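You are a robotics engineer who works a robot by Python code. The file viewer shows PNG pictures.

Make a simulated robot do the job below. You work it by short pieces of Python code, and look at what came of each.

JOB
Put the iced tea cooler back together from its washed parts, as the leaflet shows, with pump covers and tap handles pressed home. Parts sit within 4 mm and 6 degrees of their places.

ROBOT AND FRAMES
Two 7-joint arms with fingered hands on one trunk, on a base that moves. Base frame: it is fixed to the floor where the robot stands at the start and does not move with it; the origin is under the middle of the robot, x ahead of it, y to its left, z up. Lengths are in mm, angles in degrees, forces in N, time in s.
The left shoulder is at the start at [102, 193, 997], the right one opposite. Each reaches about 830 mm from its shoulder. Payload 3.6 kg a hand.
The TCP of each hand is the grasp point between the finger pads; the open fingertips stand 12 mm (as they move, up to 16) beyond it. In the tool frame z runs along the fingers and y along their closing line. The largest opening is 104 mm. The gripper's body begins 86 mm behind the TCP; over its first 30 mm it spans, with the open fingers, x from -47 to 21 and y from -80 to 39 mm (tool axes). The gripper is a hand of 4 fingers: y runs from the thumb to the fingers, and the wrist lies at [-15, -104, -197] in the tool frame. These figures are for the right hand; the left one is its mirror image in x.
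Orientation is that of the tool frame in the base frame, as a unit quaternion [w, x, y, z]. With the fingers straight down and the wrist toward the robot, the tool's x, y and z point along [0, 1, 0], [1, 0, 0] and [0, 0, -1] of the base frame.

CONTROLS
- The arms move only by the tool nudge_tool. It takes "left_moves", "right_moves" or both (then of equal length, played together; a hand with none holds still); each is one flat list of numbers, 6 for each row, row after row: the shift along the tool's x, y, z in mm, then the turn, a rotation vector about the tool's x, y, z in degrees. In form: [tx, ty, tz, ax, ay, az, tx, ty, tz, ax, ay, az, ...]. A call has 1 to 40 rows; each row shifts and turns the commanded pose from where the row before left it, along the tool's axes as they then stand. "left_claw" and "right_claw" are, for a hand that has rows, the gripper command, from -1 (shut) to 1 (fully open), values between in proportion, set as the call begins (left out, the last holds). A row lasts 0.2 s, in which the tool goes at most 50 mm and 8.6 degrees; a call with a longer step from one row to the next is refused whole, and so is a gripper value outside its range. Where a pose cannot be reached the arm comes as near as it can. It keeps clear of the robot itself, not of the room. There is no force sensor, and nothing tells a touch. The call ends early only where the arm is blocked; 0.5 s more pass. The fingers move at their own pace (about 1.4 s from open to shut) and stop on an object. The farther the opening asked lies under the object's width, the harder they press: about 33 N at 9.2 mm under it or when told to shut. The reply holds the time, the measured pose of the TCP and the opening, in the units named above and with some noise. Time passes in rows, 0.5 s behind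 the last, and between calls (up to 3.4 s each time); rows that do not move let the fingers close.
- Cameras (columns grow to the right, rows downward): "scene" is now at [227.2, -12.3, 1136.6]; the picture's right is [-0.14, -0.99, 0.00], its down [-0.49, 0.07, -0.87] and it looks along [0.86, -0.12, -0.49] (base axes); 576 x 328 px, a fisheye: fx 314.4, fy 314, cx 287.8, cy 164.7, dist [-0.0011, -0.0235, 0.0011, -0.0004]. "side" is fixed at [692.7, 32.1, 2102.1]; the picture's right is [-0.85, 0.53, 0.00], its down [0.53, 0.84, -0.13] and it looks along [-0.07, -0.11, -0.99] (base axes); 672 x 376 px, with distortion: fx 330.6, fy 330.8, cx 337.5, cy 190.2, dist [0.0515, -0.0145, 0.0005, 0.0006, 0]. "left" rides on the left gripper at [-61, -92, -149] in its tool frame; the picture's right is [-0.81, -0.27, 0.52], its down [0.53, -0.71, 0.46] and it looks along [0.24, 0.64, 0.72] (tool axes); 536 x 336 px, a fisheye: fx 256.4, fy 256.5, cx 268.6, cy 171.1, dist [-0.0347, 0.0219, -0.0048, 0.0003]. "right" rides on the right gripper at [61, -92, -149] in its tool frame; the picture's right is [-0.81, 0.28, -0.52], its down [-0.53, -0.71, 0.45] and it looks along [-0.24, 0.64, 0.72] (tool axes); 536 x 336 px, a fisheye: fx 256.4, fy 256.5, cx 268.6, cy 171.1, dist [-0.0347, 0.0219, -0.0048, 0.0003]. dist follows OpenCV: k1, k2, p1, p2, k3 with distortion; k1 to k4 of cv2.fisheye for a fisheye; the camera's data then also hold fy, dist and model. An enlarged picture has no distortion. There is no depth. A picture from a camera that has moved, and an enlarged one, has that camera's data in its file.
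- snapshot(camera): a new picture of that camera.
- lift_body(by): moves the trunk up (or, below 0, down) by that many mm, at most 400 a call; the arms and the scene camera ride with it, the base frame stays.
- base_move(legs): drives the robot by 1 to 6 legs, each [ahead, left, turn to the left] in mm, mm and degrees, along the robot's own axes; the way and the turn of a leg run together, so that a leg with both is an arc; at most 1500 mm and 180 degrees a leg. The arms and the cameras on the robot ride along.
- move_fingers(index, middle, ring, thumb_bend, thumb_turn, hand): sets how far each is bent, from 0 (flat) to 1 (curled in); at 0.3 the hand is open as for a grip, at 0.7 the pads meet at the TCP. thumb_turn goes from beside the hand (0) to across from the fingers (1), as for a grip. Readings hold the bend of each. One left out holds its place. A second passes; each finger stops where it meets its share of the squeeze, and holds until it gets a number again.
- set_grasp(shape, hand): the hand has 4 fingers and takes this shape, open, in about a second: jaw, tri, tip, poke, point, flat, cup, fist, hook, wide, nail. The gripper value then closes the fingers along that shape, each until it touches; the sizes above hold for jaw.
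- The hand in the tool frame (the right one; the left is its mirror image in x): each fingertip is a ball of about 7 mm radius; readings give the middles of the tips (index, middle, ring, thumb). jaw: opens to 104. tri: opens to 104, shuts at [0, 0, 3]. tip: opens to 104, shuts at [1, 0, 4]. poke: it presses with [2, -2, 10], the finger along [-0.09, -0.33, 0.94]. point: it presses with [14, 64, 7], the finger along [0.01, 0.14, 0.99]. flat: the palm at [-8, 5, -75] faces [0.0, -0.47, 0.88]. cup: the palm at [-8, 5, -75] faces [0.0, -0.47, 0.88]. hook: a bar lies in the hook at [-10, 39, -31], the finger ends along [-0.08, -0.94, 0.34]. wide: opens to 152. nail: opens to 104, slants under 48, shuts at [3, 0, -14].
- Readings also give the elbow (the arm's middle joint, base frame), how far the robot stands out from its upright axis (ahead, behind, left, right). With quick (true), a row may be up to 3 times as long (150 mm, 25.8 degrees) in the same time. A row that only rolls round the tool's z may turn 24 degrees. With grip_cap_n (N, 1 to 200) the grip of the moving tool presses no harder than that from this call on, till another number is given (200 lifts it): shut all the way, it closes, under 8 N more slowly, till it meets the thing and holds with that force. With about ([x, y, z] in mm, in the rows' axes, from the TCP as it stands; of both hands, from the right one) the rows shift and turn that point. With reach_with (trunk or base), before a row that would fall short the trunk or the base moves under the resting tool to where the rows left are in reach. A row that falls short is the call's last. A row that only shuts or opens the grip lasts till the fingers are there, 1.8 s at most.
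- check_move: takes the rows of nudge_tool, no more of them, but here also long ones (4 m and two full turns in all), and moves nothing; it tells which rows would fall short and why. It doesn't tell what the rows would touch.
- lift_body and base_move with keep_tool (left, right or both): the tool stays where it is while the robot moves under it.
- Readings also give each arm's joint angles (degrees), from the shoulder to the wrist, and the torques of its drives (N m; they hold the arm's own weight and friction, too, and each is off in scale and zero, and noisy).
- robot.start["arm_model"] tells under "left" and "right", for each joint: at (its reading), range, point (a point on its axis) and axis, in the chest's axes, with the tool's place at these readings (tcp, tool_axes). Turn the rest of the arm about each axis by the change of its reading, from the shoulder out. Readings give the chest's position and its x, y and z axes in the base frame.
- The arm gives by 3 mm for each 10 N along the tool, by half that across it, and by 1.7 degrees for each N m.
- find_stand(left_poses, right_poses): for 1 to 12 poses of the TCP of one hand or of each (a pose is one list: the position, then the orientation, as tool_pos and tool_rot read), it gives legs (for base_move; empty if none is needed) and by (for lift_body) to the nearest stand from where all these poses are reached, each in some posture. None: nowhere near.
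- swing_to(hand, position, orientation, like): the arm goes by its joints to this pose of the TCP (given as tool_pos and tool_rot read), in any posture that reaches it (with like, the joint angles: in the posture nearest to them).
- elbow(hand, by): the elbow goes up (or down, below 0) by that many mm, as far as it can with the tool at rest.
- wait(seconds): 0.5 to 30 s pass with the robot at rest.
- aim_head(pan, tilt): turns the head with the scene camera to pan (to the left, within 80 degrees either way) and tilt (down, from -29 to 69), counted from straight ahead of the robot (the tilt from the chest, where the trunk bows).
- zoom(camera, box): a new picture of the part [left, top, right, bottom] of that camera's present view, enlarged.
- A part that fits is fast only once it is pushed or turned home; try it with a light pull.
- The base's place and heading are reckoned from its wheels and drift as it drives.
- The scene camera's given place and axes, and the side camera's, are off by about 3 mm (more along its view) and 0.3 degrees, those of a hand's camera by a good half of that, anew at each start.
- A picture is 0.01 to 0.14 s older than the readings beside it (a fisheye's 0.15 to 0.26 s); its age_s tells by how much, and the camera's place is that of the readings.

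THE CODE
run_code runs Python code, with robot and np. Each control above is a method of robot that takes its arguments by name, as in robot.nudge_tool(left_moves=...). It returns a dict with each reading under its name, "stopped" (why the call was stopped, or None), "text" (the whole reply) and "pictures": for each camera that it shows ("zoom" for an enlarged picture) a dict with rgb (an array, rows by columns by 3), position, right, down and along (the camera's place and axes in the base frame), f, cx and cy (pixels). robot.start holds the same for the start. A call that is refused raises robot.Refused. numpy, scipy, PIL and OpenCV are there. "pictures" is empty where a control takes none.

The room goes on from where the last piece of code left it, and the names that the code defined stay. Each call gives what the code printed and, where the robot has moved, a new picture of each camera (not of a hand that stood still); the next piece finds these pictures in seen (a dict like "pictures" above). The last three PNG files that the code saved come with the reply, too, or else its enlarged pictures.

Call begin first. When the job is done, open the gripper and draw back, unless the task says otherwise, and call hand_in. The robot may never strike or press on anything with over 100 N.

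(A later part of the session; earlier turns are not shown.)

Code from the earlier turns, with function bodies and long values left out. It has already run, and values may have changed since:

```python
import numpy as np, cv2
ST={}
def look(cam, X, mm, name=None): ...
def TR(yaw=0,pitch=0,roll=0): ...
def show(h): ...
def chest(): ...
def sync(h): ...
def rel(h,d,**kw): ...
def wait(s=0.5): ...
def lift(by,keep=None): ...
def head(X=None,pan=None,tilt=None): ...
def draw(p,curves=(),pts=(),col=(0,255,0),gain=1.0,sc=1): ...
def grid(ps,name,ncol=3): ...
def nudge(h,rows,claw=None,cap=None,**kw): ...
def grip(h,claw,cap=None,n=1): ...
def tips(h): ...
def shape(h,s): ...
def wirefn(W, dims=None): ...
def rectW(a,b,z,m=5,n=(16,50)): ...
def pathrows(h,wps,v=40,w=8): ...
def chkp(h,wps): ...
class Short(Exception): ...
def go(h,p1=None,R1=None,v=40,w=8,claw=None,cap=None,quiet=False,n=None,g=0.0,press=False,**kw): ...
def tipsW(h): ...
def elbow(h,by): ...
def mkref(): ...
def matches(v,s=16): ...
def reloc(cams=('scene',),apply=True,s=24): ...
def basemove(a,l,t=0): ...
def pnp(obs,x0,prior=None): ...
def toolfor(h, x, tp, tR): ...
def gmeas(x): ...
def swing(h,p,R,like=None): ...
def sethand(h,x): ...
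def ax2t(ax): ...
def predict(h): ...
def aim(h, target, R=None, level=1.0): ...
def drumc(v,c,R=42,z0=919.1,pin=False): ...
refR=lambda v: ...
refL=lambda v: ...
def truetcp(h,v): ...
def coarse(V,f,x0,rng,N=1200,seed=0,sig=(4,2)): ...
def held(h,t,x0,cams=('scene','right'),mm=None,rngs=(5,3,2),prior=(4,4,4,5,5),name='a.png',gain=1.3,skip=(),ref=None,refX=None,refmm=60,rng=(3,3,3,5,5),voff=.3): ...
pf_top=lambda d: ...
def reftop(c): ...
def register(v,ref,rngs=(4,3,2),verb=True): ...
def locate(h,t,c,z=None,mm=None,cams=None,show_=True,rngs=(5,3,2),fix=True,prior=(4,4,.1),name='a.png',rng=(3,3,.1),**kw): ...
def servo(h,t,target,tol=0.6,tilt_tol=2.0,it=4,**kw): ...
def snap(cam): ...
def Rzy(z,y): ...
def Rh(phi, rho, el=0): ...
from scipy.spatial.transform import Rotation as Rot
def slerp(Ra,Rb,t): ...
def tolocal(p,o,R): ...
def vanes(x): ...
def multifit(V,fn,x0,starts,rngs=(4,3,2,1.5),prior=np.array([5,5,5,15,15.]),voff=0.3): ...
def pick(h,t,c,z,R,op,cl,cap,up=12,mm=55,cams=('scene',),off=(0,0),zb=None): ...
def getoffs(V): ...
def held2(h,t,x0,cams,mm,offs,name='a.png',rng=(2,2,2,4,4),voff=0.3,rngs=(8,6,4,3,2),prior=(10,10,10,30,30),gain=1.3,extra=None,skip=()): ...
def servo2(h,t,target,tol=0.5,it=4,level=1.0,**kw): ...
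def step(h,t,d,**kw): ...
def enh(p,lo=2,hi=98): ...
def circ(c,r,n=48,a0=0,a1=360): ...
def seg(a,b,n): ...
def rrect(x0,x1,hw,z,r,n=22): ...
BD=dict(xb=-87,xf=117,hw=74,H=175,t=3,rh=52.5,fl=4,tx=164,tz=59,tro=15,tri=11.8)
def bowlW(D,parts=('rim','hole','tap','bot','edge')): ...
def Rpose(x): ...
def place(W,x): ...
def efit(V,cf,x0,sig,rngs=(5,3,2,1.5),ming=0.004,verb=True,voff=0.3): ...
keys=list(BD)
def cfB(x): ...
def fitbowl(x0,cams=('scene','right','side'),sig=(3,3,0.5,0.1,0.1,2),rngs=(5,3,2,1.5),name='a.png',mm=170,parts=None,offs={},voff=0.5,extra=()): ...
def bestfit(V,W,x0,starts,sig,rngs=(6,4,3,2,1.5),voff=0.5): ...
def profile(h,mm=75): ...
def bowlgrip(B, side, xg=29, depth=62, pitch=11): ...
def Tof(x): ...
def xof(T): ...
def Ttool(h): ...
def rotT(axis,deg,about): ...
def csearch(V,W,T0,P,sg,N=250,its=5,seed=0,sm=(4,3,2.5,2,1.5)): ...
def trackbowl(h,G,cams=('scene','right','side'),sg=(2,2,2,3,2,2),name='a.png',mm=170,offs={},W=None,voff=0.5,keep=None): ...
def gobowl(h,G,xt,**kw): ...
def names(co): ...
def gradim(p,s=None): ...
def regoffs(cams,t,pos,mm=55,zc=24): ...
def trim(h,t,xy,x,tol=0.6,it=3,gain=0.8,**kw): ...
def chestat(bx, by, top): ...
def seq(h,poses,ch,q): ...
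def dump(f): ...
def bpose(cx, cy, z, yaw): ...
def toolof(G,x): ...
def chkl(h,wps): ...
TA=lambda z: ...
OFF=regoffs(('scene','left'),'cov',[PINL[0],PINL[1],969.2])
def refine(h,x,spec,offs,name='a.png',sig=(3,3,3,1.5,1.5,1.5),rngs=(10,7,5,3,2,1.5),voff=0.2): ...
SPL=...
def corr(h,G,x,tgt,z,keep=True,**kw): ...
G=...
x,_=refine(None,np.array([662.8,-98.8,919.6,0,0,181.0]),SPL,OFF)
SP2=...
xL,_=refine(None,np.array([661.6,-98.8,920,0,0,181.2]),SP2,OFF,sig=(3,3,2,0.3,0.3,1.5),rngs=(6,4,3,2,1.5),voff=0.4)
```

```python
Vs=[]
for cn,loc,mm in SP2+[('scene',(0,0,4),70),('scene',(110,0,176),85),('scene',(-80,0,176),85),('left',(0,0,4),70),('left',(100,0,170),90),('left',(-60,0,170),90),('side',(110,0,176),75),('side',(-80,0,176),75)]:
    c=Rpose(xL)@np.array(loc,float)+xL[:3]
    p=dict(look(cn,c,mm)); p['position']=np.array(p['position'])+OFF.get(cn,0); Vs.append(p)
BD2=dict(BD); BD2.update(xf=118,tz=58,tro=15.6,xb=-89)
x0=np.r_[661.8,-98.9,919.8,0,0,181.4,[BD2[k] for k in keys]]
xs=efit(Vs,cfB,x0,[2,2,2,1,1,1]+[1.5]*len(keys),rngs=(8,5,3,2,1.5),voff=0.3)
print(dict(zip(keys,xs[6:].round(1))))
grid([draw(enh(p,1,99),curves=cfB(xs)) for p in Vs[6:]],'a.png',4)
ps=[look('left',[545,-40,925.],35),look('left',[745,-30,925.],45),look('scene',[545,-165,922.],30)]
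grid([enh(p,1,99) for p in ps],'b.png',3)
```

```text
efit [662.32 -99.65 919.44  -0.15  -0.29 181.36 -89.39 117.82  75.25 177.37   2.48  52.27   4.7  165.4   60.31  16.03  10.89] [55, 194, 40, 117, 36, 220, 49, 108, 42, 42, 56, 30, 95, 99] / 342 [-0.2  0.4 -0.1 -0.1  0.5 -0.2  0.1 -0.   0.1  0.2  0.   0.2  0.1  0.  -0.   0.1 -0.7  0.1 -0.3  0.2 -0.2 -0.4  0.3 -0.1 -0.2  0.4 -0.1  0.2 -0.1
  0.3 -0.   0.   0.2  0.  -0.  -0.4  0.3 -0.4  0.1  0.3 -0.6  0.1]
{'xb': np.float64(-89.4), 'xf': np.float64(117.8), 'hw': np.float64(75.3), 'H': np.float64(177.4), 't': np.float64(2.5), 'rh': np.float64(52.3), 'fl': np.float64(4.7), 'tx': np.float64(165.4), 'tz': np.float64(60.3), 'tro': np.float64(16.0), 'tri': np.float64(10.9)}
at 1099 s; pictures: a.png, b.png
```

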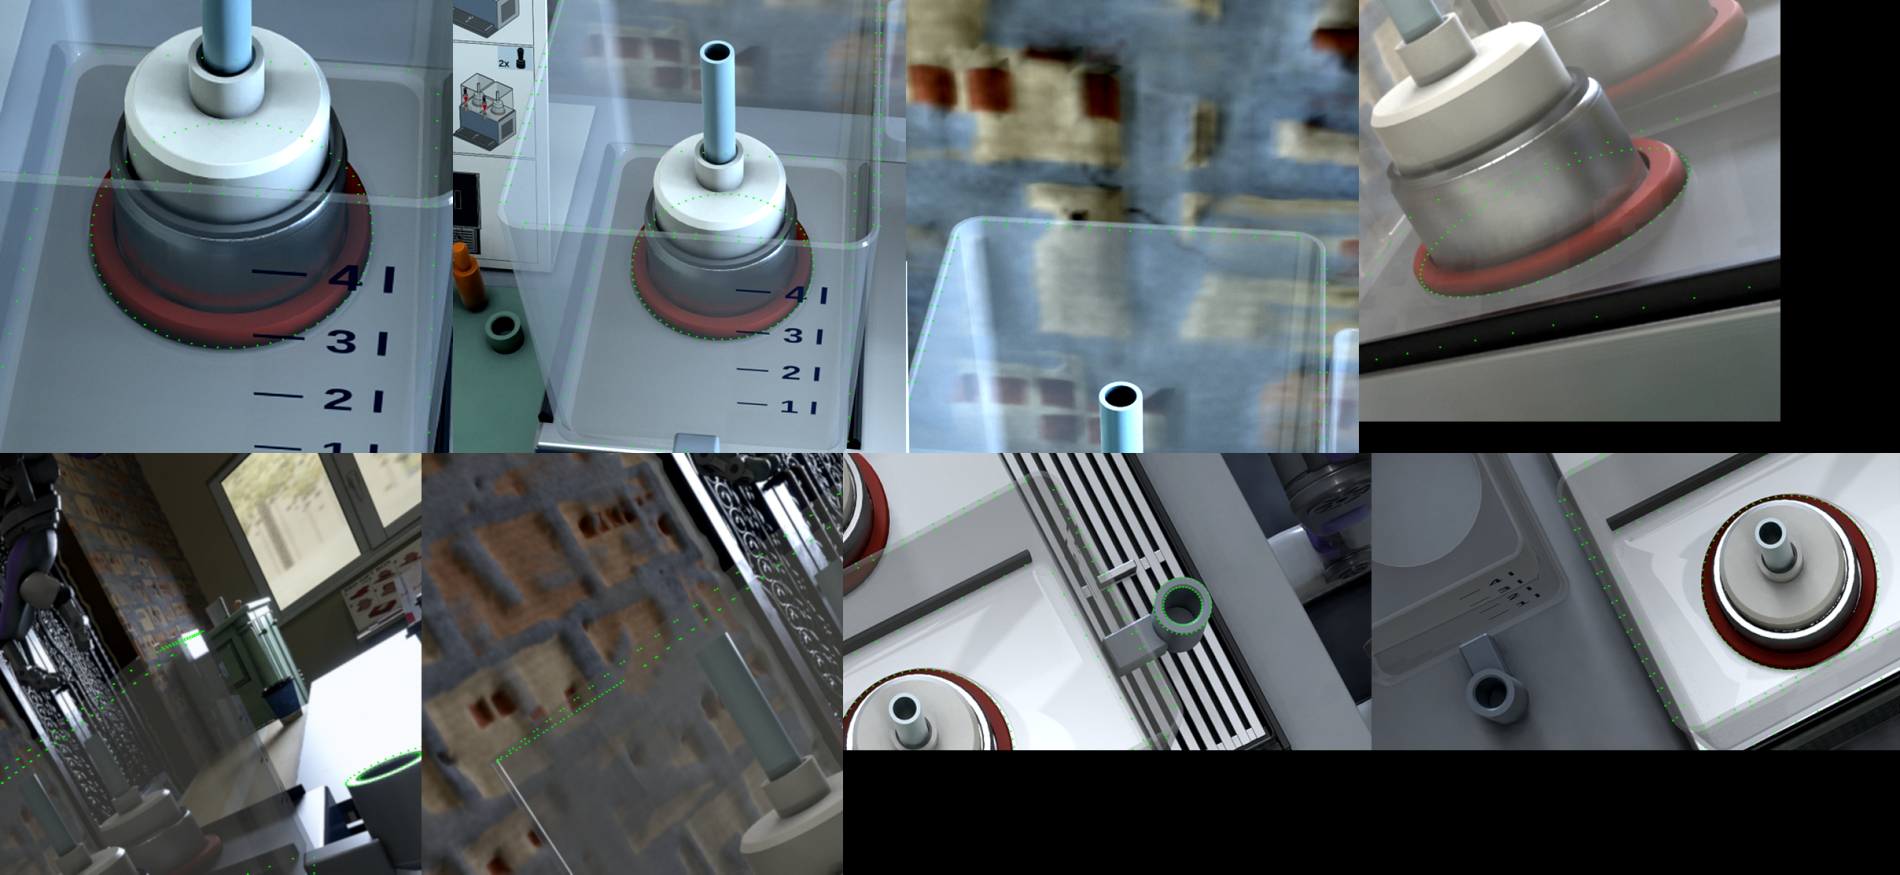

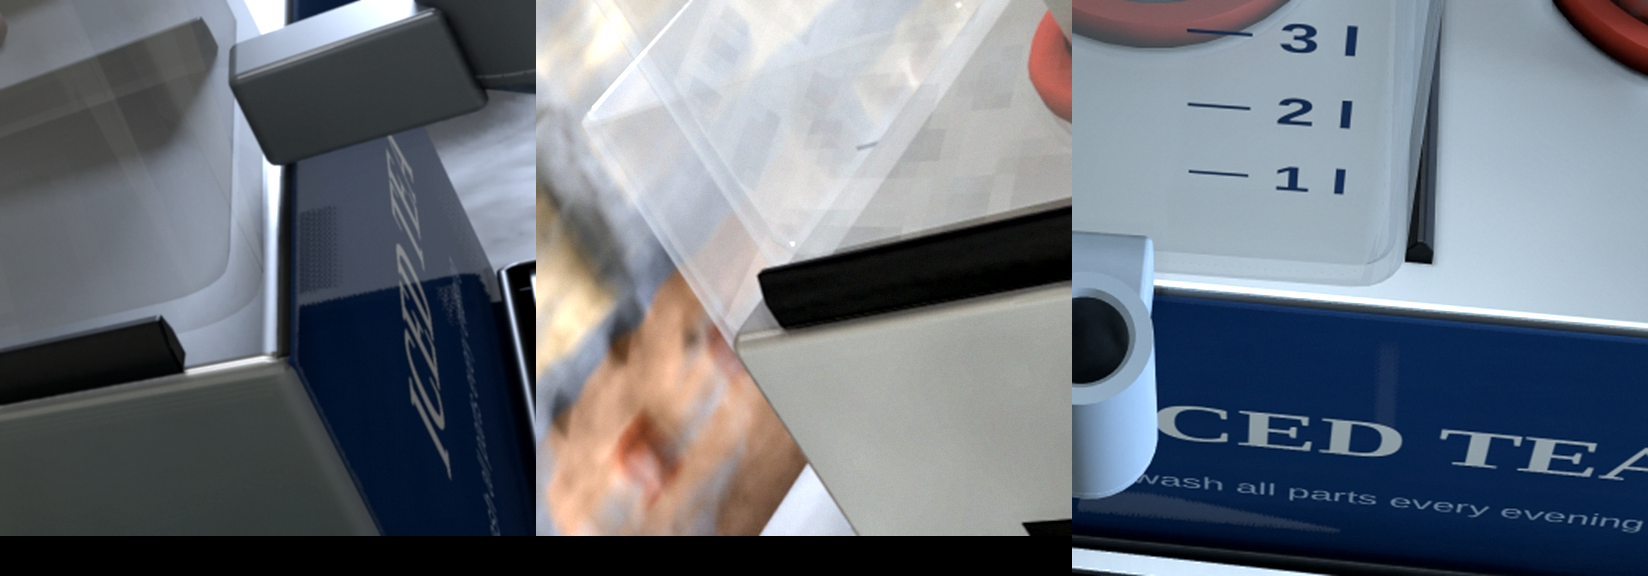

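```python
BD.update(xb=-89.5,xf=118,hw=74.8,H=177,t=2.8,rh=52.6,fl=4.5,tx=165,tz=60,tro=15.9,tri=11.8); WB=bowlW(BD)
xL=xs[:6].copy()
def chestz(bx,by,z):
    zz=[1082,1222,1231,1310]; return np.array([bx+np.interp(z,zz,[69,39,37,-12]),by,z]),Rot.from_euler('y',np.interp(z,zz,[34,24,23,8.6]),degrees=True).as_matrix()
B_poses=[((870,-398,940),TR(-90,14,0)),((870,-398,837),TR(-90,16,0)),((870,-398,1060),TR(-90,16,0)),((850,-440,1228),TR(-75,16,0)),((790,-350,1228),TR(-35,16,0)),((753,-275,1228),TR(0,16,0)),((753,-259,1033),TR(0,16,0))]
for b,z in (((270,-220),1200),((270,-220),1240),((290,-220),1240),((290,-250),1270)):
    print('B',b,z); seq('right',B_poses,chestz(*b,z),np.array([92,40,-88,78,61,-79,108.]))
```

```text
B (270, -220) 1200
   [ 870 -398  940] [ 108.   25.  -84.   69.   66. -106.  130.] err 0.0 0.0 elb [ 625. -519. 1158.] wr [ 855. -344. 1157.]
   [ 870 -398  837] [ 99.  23. -86.  62.  62. -94. 130.] err 0.0 0.0 elb [ 618. -509. 1109.] wr [ 855. -352. 1055.]
   [ 870 -398 1060] [ 121.   25.  -83.   66.   74. -114.  127.] err 0.0 0.0 elb [ 625. -519. 1225.] wr [ 855. -352. 1278.]
   [ 850 -440 1228] [ 148.   26. -100.   57.   90. -114.  100.] err 0.0 0.0 elb [ 583. -523. 1343.] wr [ 824. -399. 1446.]
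   [ 790 -350 1228] [ 148.   30.  -92.   82.   95. -107.   84.] err 0.0 0.0 elb [ 571. -545. 1345.] wr [ 744. -336. 1446.]
   [ 753 -275 1228] [ 146.   27.  -85.   89.   98. -100.   63.] err 0.0 0.0 elb [ 581. -529. 1341.] wr [ 707. -290. 1446.]
   [ 753 -259 1033] [128.  31. -94. 107.  81. -84.  77.] err 0.0 0.0 elb [ 609. -546. 1252.] wr [ 707. -274. 1251.]
B (270, -220) 1240
   [ 870 -398  940] [ 101.   22.  -86.   62.   64. -100.  129.] err 0.0 0.0 elb [ 615. -505. 1183.] wr [ 855. -344. 1157.]
   [ 870 -398  837] [ 92.  18. -88.  51.  61. -88. 126.] err 0.0 0.0 elb [ 609. -483. 1134.] wr [ 855. -352. 1055.]
   [ 870 -398 1060] [ 112.   24.  -82.   64.   70. -111.  125.] err 0.0 0.0 elb [ 617. -512. 1241.] wr [ 855. -352. 1278.]
   [ 850 -440 1228] [ 135.   28.  -92.   61.   83. -114.  102.] err 0.0 0.0 elb [ 585. -532. 1350.] wr [ 824. -399. 1446.]
   [ 790 -350 1228] [ 135.   31.  -86.   85.   88. -108.   86.] err 0.0 0.0 elb [ 576. -551. 1349.] wr [ 744. -336. 1446.]
   [ 753 -275 1228] [ 133.   28.  -80.   92.   91. -100.   64.] err 0.0 0.0 elb [ 587. -533. 1345.] wr [ 707. -290. 1446.]
   [ 753 -259 1033] [115.  30. -91. 105.  73. -85.  76.] err 0.0 0.0 elb [ 604. -544. 1249.] wr [ 707. -274. 1251.]
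B (290, -220) 1240
   [ 870 -398  940] [ 101.   26.  -86.   70.   65. -102.  133.] err 0.0 0.0 elb [ 629. -523. 1181.] wr [ 855. -344. 1157.]
   [ 870 -398  837] [ 92.  23. -89.  60.  61. -89. 131.] err 0.0 0.0 elb [ 622. -505. 1133.] wr [ 855. -352. 1055.]
   [ 870 -398 1060] [ 111.   27.  -81.   72.   71. -113.  130.] err 0.0 0.0 elb [ 631. -530. 1238.] wr [ 855. -352. 1278.]
   [ 850 -440 1228] [ 138.   31.  -95.   69.   87. -114.  107.] err 0.0 0.0 elb [ 594. -550. 1355.] wr [ 824. -399. 1446.]
   [ 790 -350 1228] [ 138.   34.  -88.   91.   91. -107.   89.] err 0.0 0.0 elb [ 587. -562. 1356.] wr [ 744. -336. 1446.]
   [ 753 -275 1228] [135.  30. -82.  97.  94. -99.  68.] err 0.0 0.0 elb [ 599. -542. 1353.] wr [ 707. -290. 1446.]
   [ 753 -259 1033] [117.  31. -93. 110.  74. -84.  80.] err 0.0 0.0 elb [ 621. -550. 1258.] wr [ 707. -274. 1251.]
B (290, -250) 1270
   [ 870 -398  940] [ 94.  18. -88.  58.  64. -97. 131.] err 0.0 0.0 elb [ 621. -509. 1200.] wr [ 855. -344. 1157.]
   [ 870 -398  837] [ 85.  12. -90.  43.  61. -84. 127.] err 0.0 0.0 elb [ 612. -477. 1151.] wr [ 855. -352. 1055.]
   [ 870 -398 1060] [ 104.   21.  -84.   64.   70. -108.  129.] err 0.0 0.0 elb [ 624. -525. 1258.] wr [ 855. -352. 1278.]
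   [ 850 -440 1228] [ 125.   27.  -89.   66.   81. -114.  109.] err 0.0 0.0 elb [ 597. -558. 1362.] wr [ 824. -399. 1446.]
   [ 790 -350 1228] [ 125.   29.  -84.   88.   85. -107.   91.] err 0.0 0.0 elb [ 593. -568. 1361.] wr [ 744. -336. 1446.]
   [ 753 -275 1228] [ 123.   24.  -79.   94.   87. -100.   69.] err 0.0 0.0 elb [ 603. -545. 1357.] wr [ 707. -290. 1446.]
   [ 753 -259 1033] [105.  25. -91. 103.  68. -85.  79.] err 0.0 0.0 elb [ 617. -549. 1257.] wr [ 707. -274. 1251.]
at 1099 s; pictures: none, as the robot has not moved
```

```python
go('left',[540,230,1090],TR(-50,-35,0),quiet=True)
lift(-72,'both'); sync('left'); sync('right')
basemove(73,-60,0)
head(pan=25,tilt=25); wait(0.5); reloc()
print(chest(),ST['stands out']); show('left'); show('right')
head(np.array([870,-300,830.])); wait(0.5)
BB,V=fitbowl([869.5,-309,722.6,0,0,90],cams=('scene','right','side'),rngs=(10,7,5,3,2,1.5))
```

```text
chest [ 234.72 -160.33 1235.8 ] [-458.0, 78.0]
base [ 270.54 -218.64    0.  ] 0.04229605874205156
reloc [-0.29  0.63 -0.1  -0.17] [('scene', 91), ('scene', 21)] med px 0.06
(array([ 307.25, -219.39, 1235.3 ]), array([[ 0.92,  0.  ,  0.38],
       [-0.  ,  1.  , -0.  ],
       [-0.38,  0.  ,  0.92]])) [566.0, 260.0, 623.0, 506.0]
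left p [ 614.   169.7 1088.6] ypr [-50.14 -34.85   0.11] w 0.1 elb [ 221.  256. 1139.] q [-32, 60, 66, 108, 140, -66, -68]
right p [ 770.2 -460.5 1178.9] ypr [ 0.03 11.87  0.07] w 31.6 elb [ 507. -657. 1297.] q [133, 57, -86, 102, 88, -90, 45]
efit [ 870.89 -310.07  722.47   -0.5    -0.08   90.42] [153, 209, 216] / 342 [-0.   0.8  0.1  0.2  0.1 -0.2 -0.2 -0.8  0. ]
at 1109 s; pictures: scene, right, left, side, a.png
```

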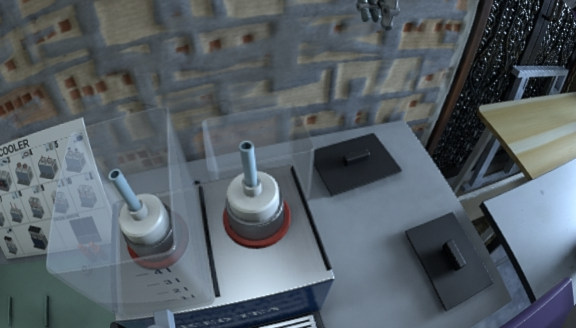

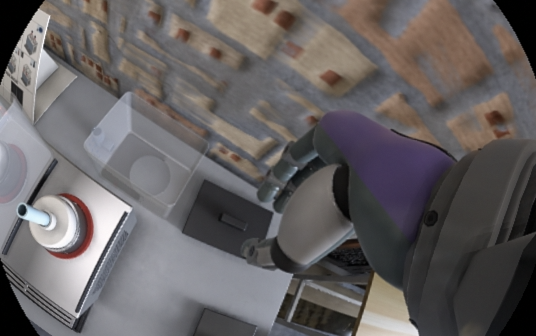

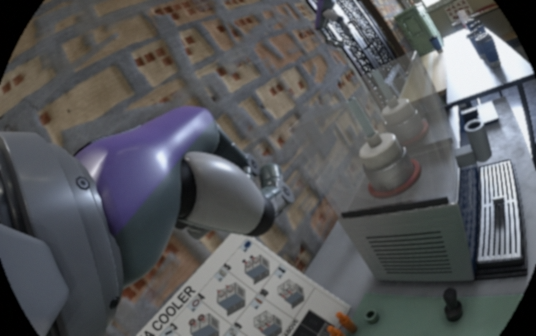

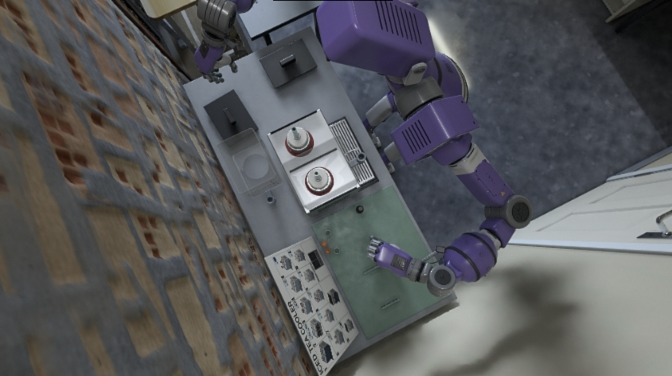

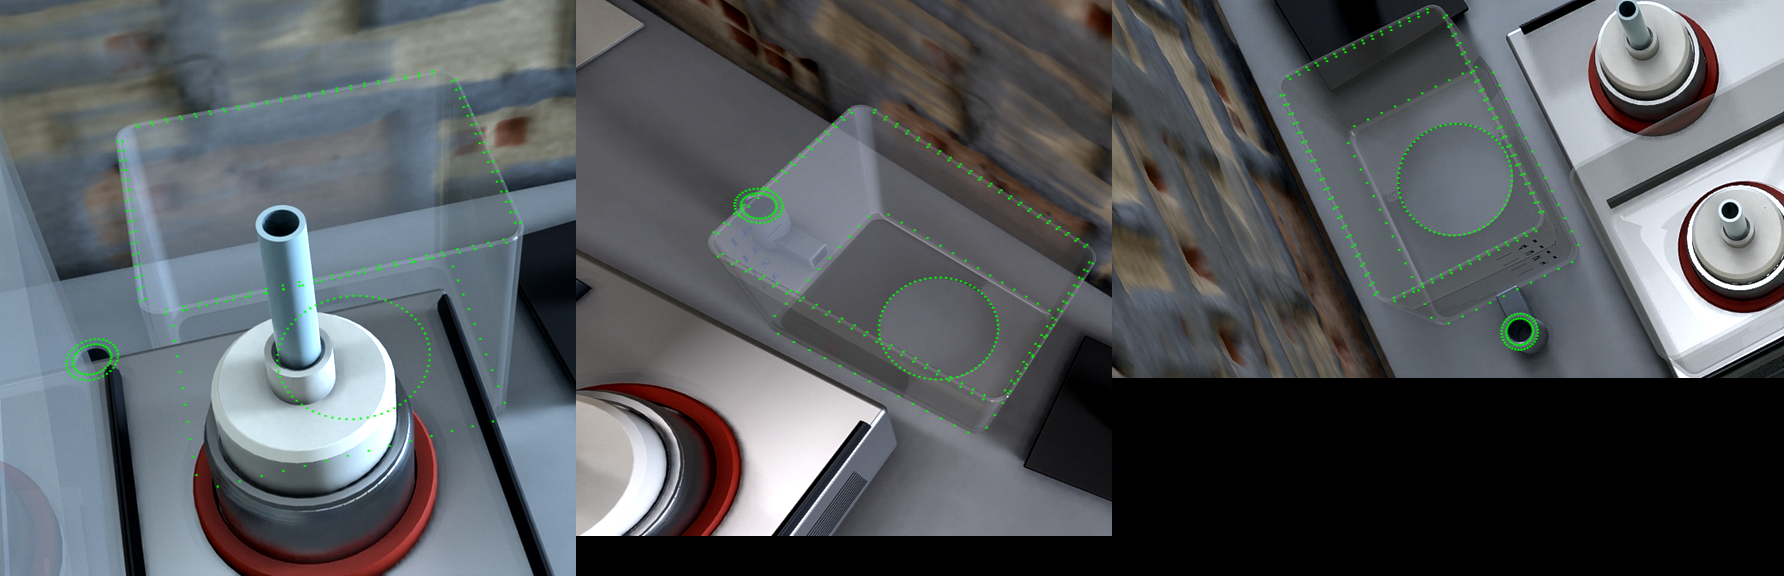

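```python
BB[2]=722.6; BB[3:5]=0
pg=BB[:3]+Rpose(BB)@np.array([-88.1,-4,177-63.])
Rg=TR(BB[5]-180+3,14.5,0)
Tt=np.eye(4); Tt[:3,:3]=TR(BB[5]-180+5,17.5,0); Tt[:3,3]=pg
Gn=np.linalg.inv(Tt)@Tof(BB)
def bpin(px,py,z,yaw):
    return np.array([px+88*np.cos(np.radians(yaw)),py+88*np.sin(np.radians(yaw)),z,0,0,yaw])
pathB=[bpin(873,-398,760,90),bpin(875,-402,945,90),bpin(875,-440,1030,94),bpin(862,-455,1115,103),bpin(825,-410,1115,122),bpin(790,-355,1115,145),bpin(765,-305,1115,165),bpin(753,-279,1115,180.4),bpin(753,-259,919,180.4)]
wps=[(pg+[0,0,100],Rg),(pg,Rg)]+[toolof(Gn,x) for x in pathB]
t=chkl('right',[(np.array([850,-420,1040.]),TR(-55,14,0))]+wps); print(pg,t)
if 'every row' in t:
    go('right',[850,-420,1040.],TR(-55,14,0),claw=-0.3,quiet=True)
    go('right',pg+[0,0,100],Rg,v=25,g=0.5); wait(0.5)
    BB,V=fitbowl(BB,cams=('scene','right','side'),rngs=(6,4,3,2,1.5))
```

```text
[ 875.54 -398.14  836.6 ] every row is in reach
right p [ 876.7 -396.7  937.6] ypr [-86.39  14.14   0.32] w 35.4 elb [ 622. -506. 1200.] q [109, 23, -97, 64, 72, -94, 128]
   dev [1.1 1.4 1. ] [-0.34 -0.34  0.11]
efit [ 870.85 -310.63  722.61   -0.37   -0.11   90.48] [131, 200, 216] / 342 [-0.  -0.1  0.2  0.1  0.1 -0.1 -0.1 -0.  -0.1]
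at 1114 s; pictures: scene, right, side, a.png
```

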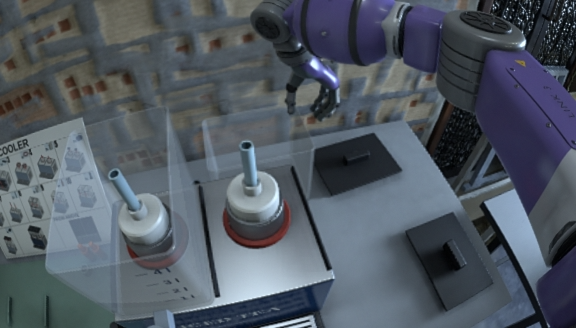

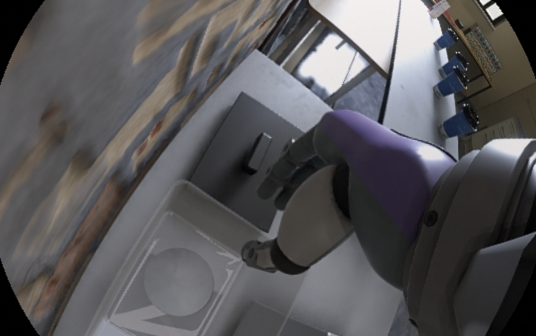

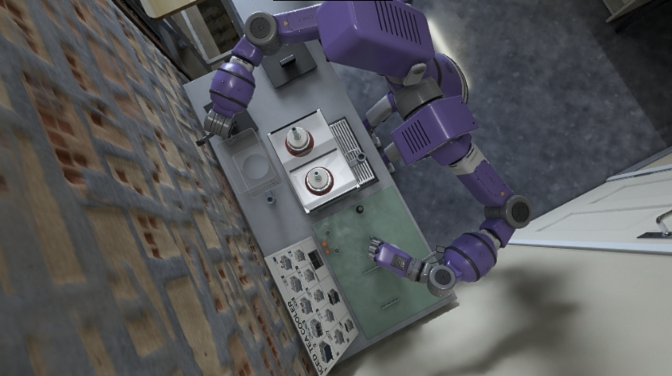

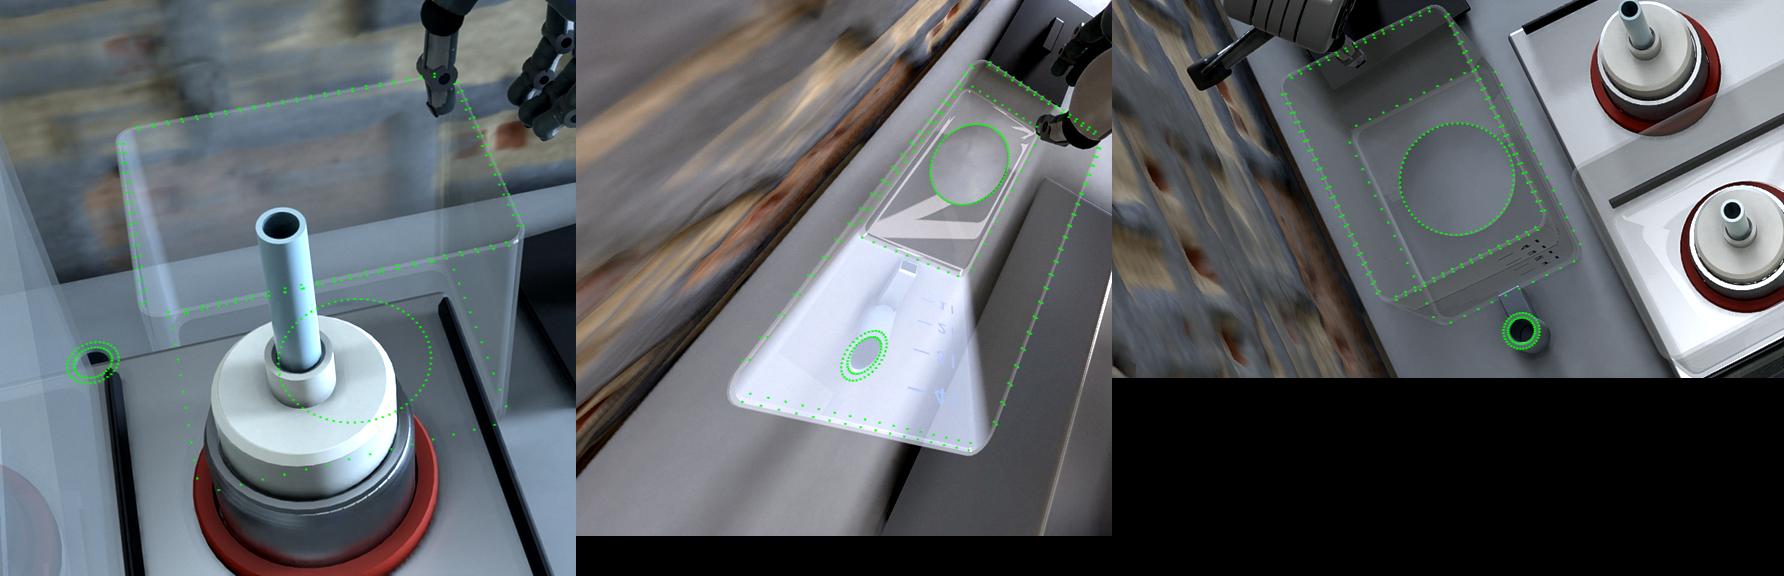

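```python
BB[2]=722.6; BB[3:5]=0
pg=BB[:3]+Rpose(BB)@np.array([-88.1,-4,177-63.])
go('right',pg+[0,0,25],Rg,v=12,g=0.5,quiet=True)
go('right',pg,Rg,v=6,press=True)
grip('right',-0.75,cap=20,n=4)
grip('right',-1,cap=20,n=6)
print(tips('right').round(1).tolist(), ST['right_gripper_width'])
Rg2=TR(BB[5]-180+4,17.5,0)
go('right',pg+[0,0,6],Rg2,v=2,w=1,press=True,quiet=True)
go('right',pg+[0,0,18],Rg2,v=3,press=True)
wait(1)
G=np.linalg.inv(Ttool('right'))@Tof(BB+[0,0,17.5,0,0,-1])
x,G,V=trackbowl('right',G,sg=(2,2,2,2,2.5,2.5))
print(tips('right').round(1).tolist())
```

```text
right p [ 876.  -397.9  837. ] ypr [-86.33  14.48  -0.14] w 35.4 elb [ 618. -480. 1147.] q [98, 18, -99, 52, 68, -84, 126]
   dev [0.4 0.8 0.4] [-0.03  0.13  0.28]
[[9.1, 3.9, 4.4], [-10.2, 4.4, 3.1], [-27.6, 2.2, 1.5], [1.8, -8.3, 3.7]] 0.0
right p [ 875.3 -398.2  856.2] ypr [-85.52  17.49  -0.06] w 0.0 elb [ 616. -494. 1162.] q [99, 21, -98, 55, 71, -84, 124]
   dev [-0.3  0.5  1.6] [-0.01  0.06  0.02]
(498, [155, 148, 195]) [ 882.5 -308.2  739.8    0.6    0.5   82.6]
 corner z [741.6 739.8 740.  738.2] pred [ 870.9 -310.6  740.1    0.     0.    89.5] w 0.0 | wall angle 16.9 side 0.5  TCP in bowl [-89.6  -3.6 115.6] yaw in hand -77.6
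[[4.4, 6.5, 4.7], [-10.7, 5.2, 2.7], [-27.6, 0.7, -0.2], [1.6, -6.7, 2.0]]
at 1124 s; pictures: scene, right, side, a.png
```

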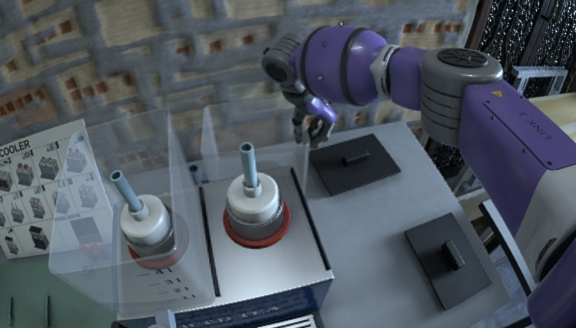

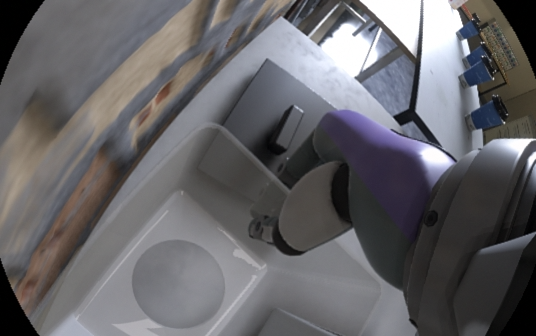

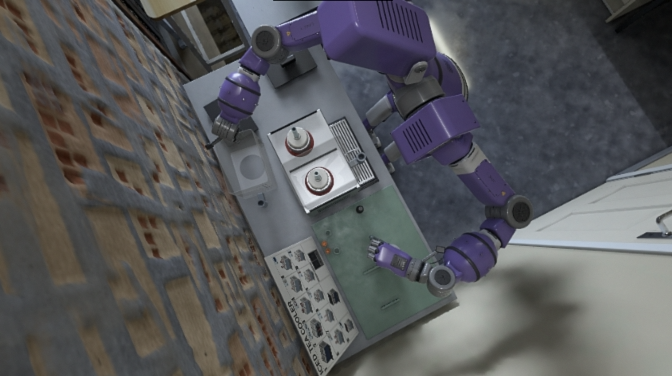

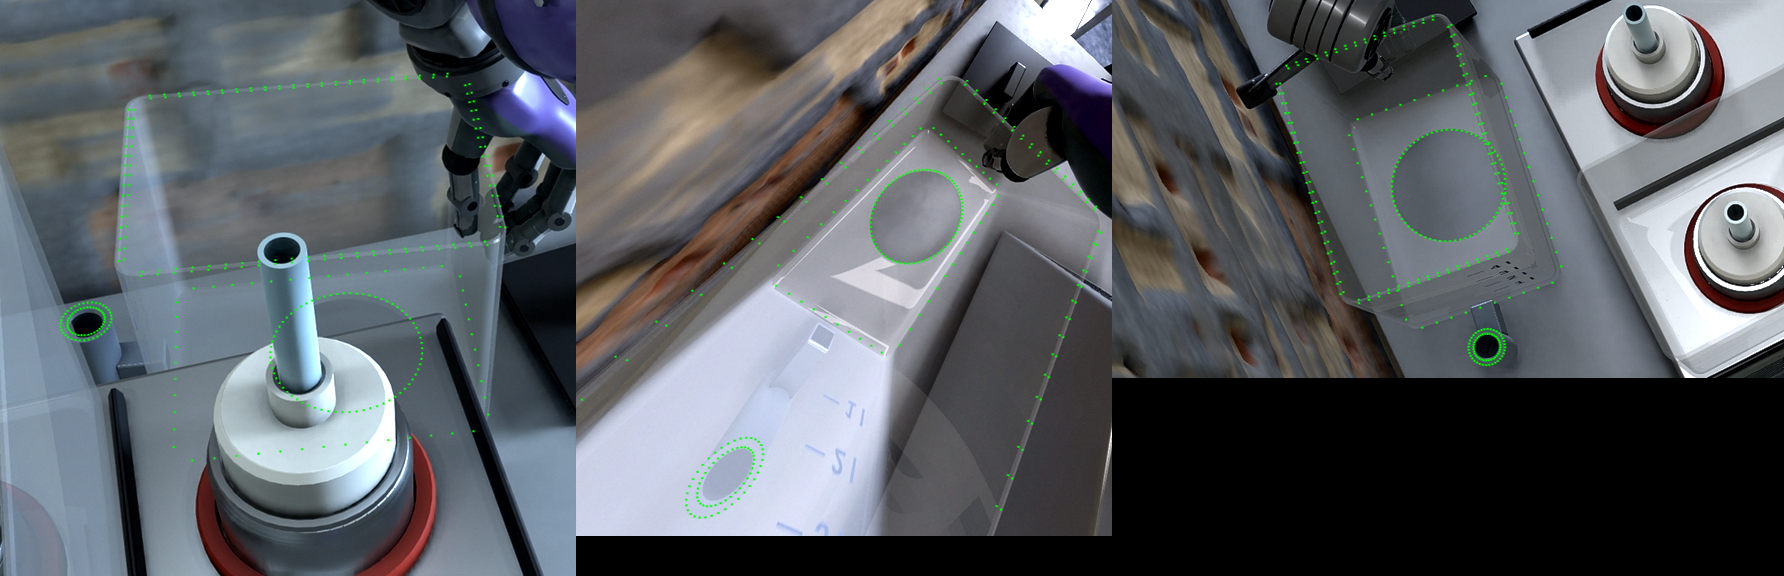

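```python
gobowl('right',G,bpin(875,-398,740,88),v=4,w=1.5,quiet=True,press=True)
wait(12)
x,G,V=trackbowl('right',G,sg=(2,2,2,2,2,2.5))
print(tips('right').round(1).tolist())
print(chkl('right',[toolof(G,x) for x in pathB]))
```

```text
(531, [164, 154, 213]) [ 872.3 -308.7  741.1   -0.    -0.2   91.5]
 corner z [740.7 740.8 741.3 741.5] pred [ 878.1 -310.1  740.    -0.    -0.    88. ] w 0.0 | wall angle 17.0 side 0.2  TCP in bowl [-91.3  -4.3 114.5] yaw in hand -81.3
[[4.4, 6.5, 4.7], [-10.0, 6.0, 3.8], [-28.3, 2.5, -0.3], [0.3, -6.4, 2.0]]
every row is in reach
at 1138 s; pictures: scene, right, side, a.png
```

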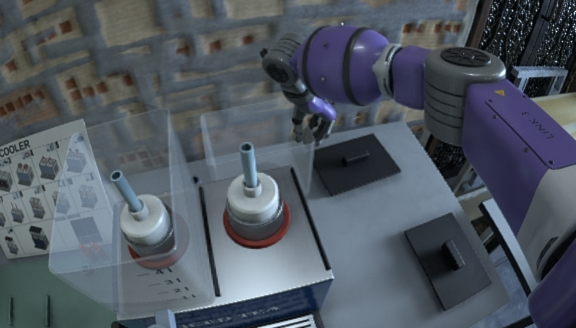

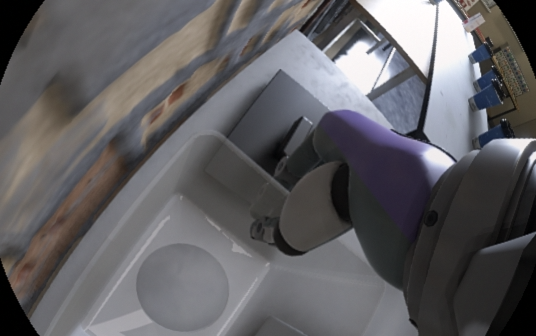

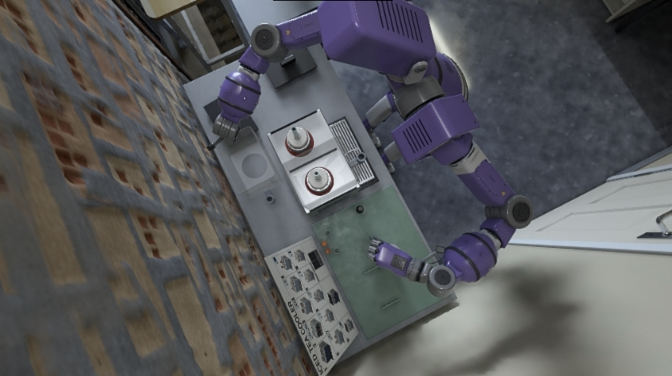

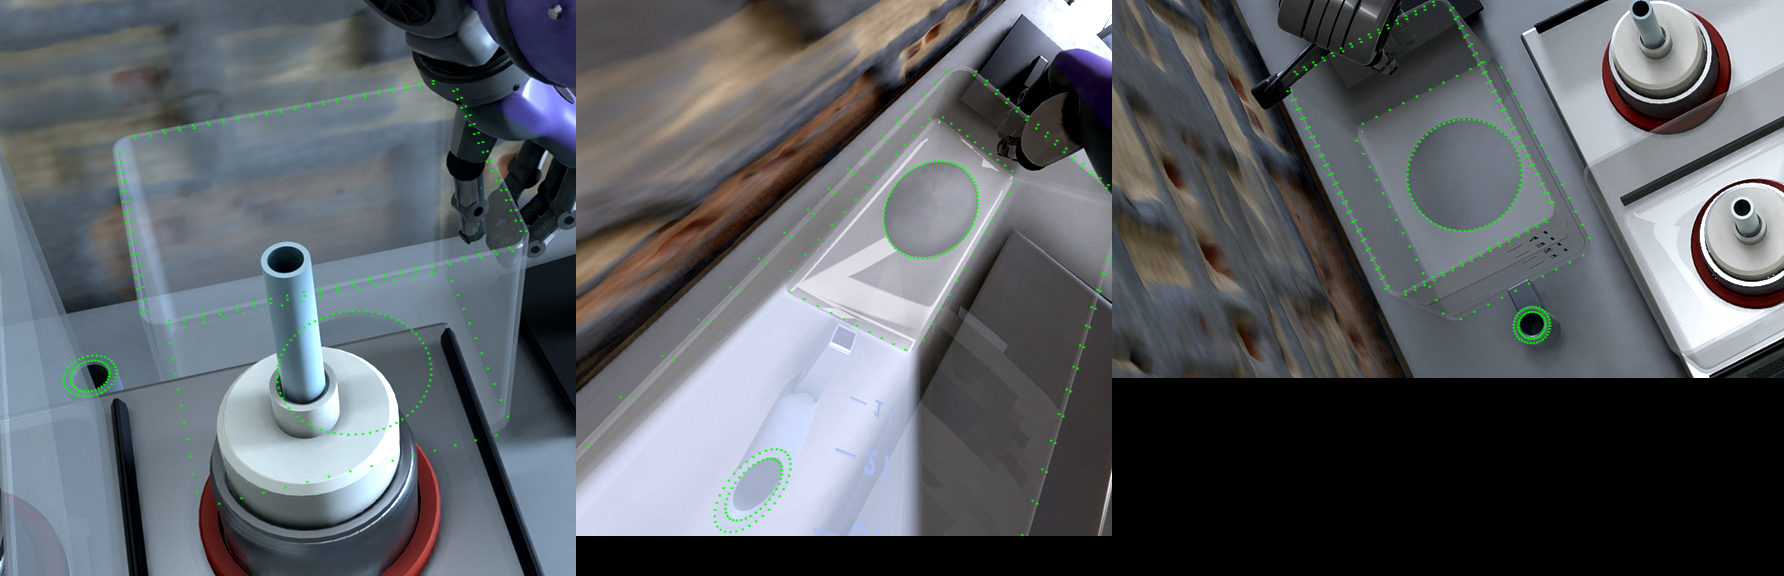

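```python
import inspect
print(np.round(G,2))
print([np.round(p,1) for p in pathB])
show('right')
```

```text
[[  0.14  -0.99   0.     8.43]
 [ -0.95  -0.14  -0.29 -53.54]
 [  0.29   0.04  -0.96 136.05]
 [  0.     0.     0.     1.  ]]
[array([ 873., -310.,  760.,    0.,    0.,   90.]), array([ 875., -314.,  945.,    0.,    0.,   90.]), array([ 868.9, -352.2, 1030. ,    0. ,    0. ,   94. ]), array([ 842.2, -369.3, 1115. ,    0. ,    0. ,  103. ]), array([ 778.4, -335.4, 1115. ,    0. ,    0. ,  122. ]), array([ 717.9, -304.5, 1115. ,    0. ,    0. ,  145. ]), array([ 680. , -282.2, 1115. ,    0. ,    0. ,  165. ]), array([ 665. , -279.6, 1115. ,    0. ,    0. ,  180.4]), array([ 665. , -259.6,  919. ,    0. ,    0. ,  180.4])]
right p [ 880.  -398.6  857.3] ypr [-80.09  16.89   0.63] w 0.0 elb [ 615. -500. 1161.] q [100, 21, -98, 57, 69, -82, 121]
at 1138 s; pictures: none, as the robot has not moved
```

```python
gobowl('right',G,pathB[0],v=8,w=2.5,quiet=True)
gobowl('right',G,pathB[1],v=12,w=2.5,quiet=False)
wait(0.7)
x,G1,V=trackbowl('right',G)
```

```text
right p [ 878.9 -405.9 1058.5] ypr [-81.65  17.13   0.29] w 0.0 elb [ 613. -523. 1262.] q [118, 26, -92, 65, 77, -102, 118]
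   dev [-0.4 -0.6 -0.9] [ 0.15 -0.01 -0.02]
(499, [147, 166, 186]) [ 873.2 -316.5  943.4   -0.    -0.    91. ]
 corner z [943.3 943.5 943.3 943.5] pred [ 875. -314.  945.   -0.    0.   90.] w 0.0 | wall angle 17.0 side 0.2  TCP in bowl [-88.9  -4.6 116. ] yaw in hand -82.3
at 1143 s; pictures: scene, right, side, a.png
```

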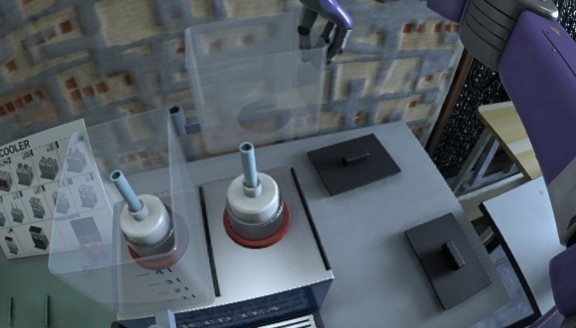

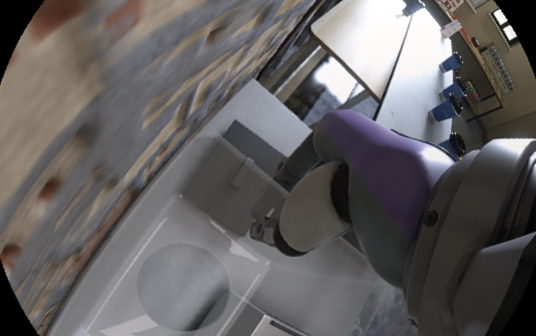

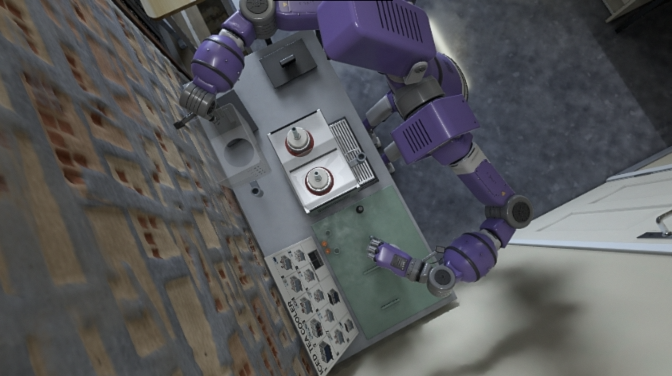

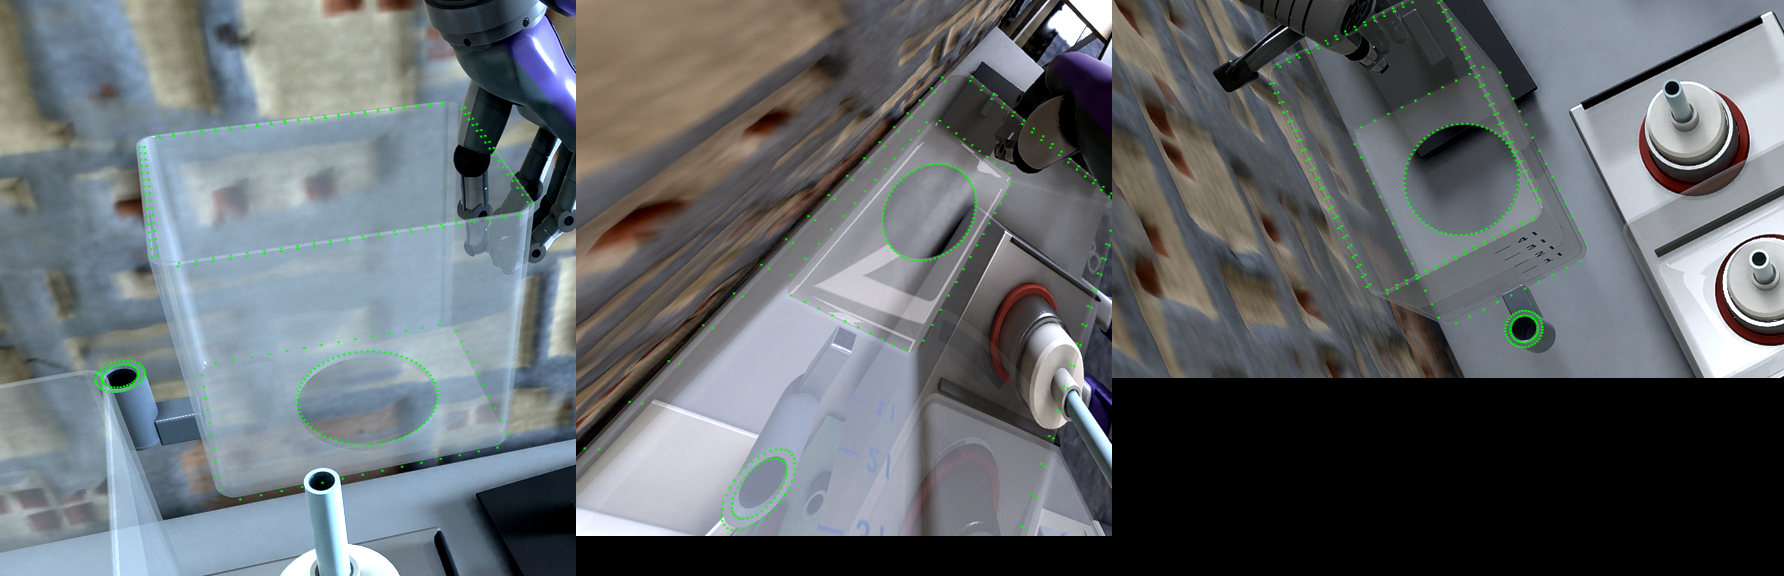

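```python
G=G1
gobowl('right',G,pathB[2],v=12,w=2.5,quiet=True)
gobowl('right',G,pathB[3],v=12,w=2.0,quiet=False)
head(pan=0,tilt=12); wait(0.7)
x,G1,V=trackbowl('right',G)
```

```text
right p [ 865.7 -455.1 1229.2] ypr [-69.78  17.01   0.32] w 0.0 elb [ 586. -530. 1353.] q [139, 27, -96, 56, 85, -110, 93]
   dev [-1.  -0.2 -1.8] [ 0.   -0.08 -0.22]
(557, [200, 172, 185]) [ 848.1 -366.9 1111.     0.1   -3.8  103.8]
 corner z [1104.5 1107.5 1114.1 1117.1] pred [ 842.2 -369.3 1115.    -0.     0.   103. ] w 0.0 | wall angle 18.3 side -3.4  TCP in bowl [-91.6  -4.8 118.6] yaw in hand -83.2
at 1151 s; pictures: scene, right, left, side, a.png
```

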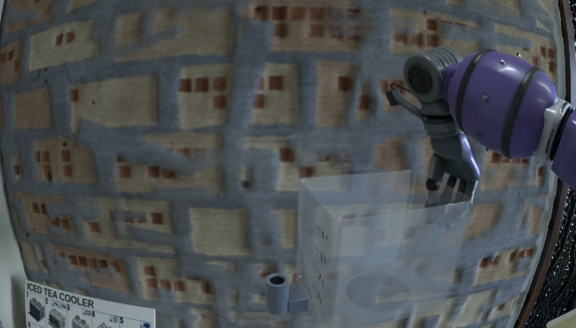

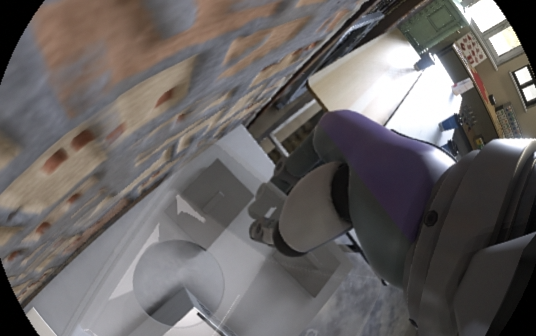

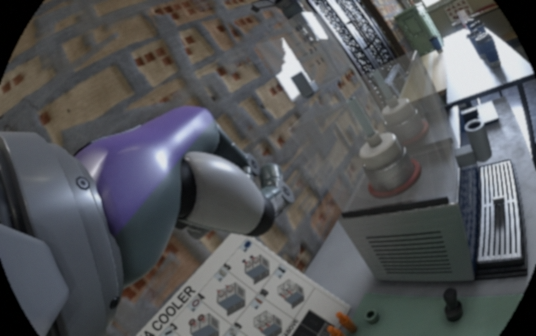

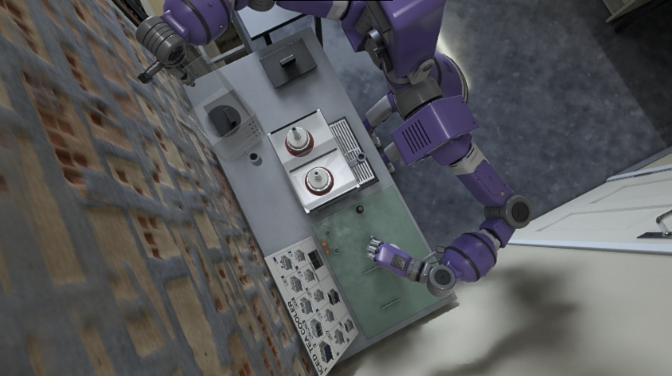

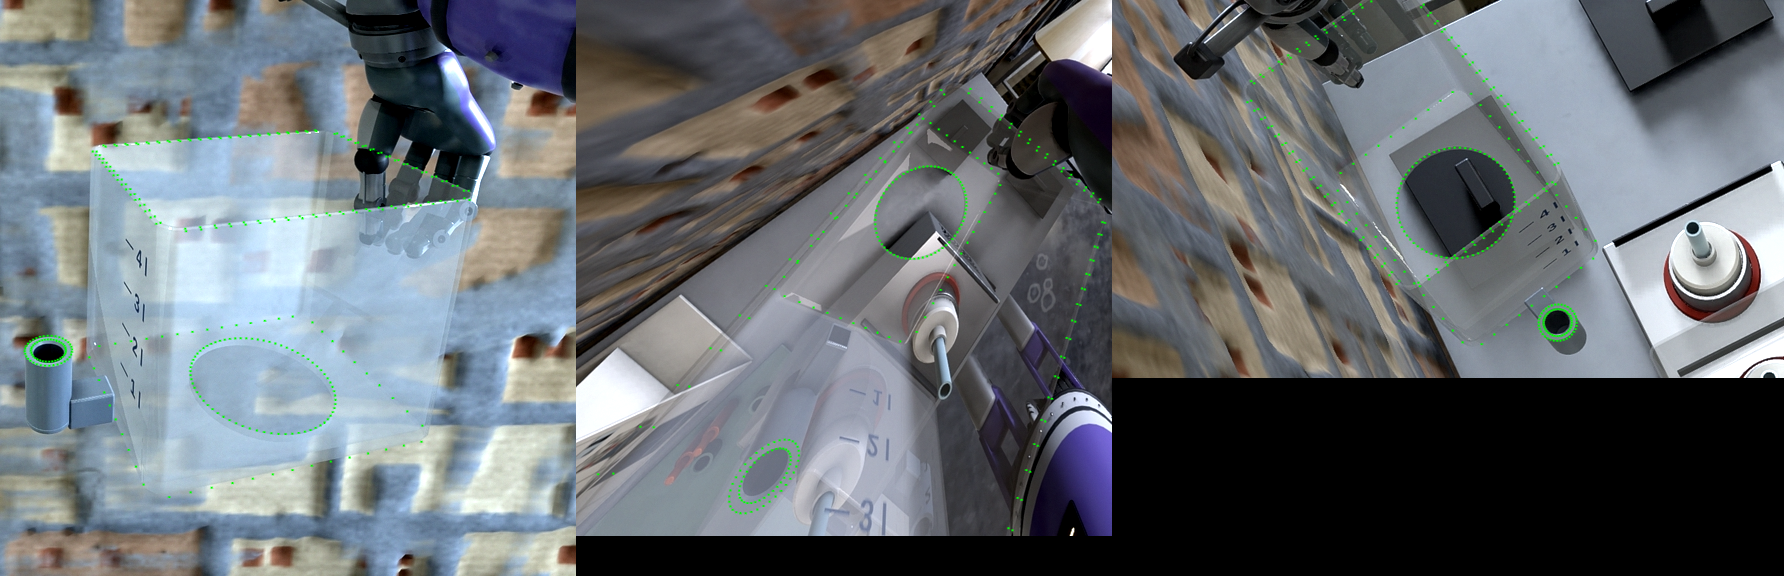

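```python
wait(1.0)
x,G2,V=trackbowl('right',G1)
print(SPL)
```

```text
(543, [205, 161, 177]) [ 848.1 -366.9 1111.1    0.1   -3.8  103.9]
 corner z [1104.5 1107.6 1114.1 1117.2] pred [ 848.1 -366.9 1111.     0.1   -3.8  103.8] w 0.0 | wall angle 18.3 side -3.4  TCP in bowl [-91.6  -4.8 118.5] yaw in hand -83.2
[('scene', (164, 0, 50), 45), ('scene', (0, 0, 4), 70), ('scene', (30, 0, 100), 150), ('left', (164, 0, 50), 45), ('left', (0, 0, 4), 70), ('left', (30, 0, 100), 150)]
at 1152 s; pictures: scene, side, a.png
```

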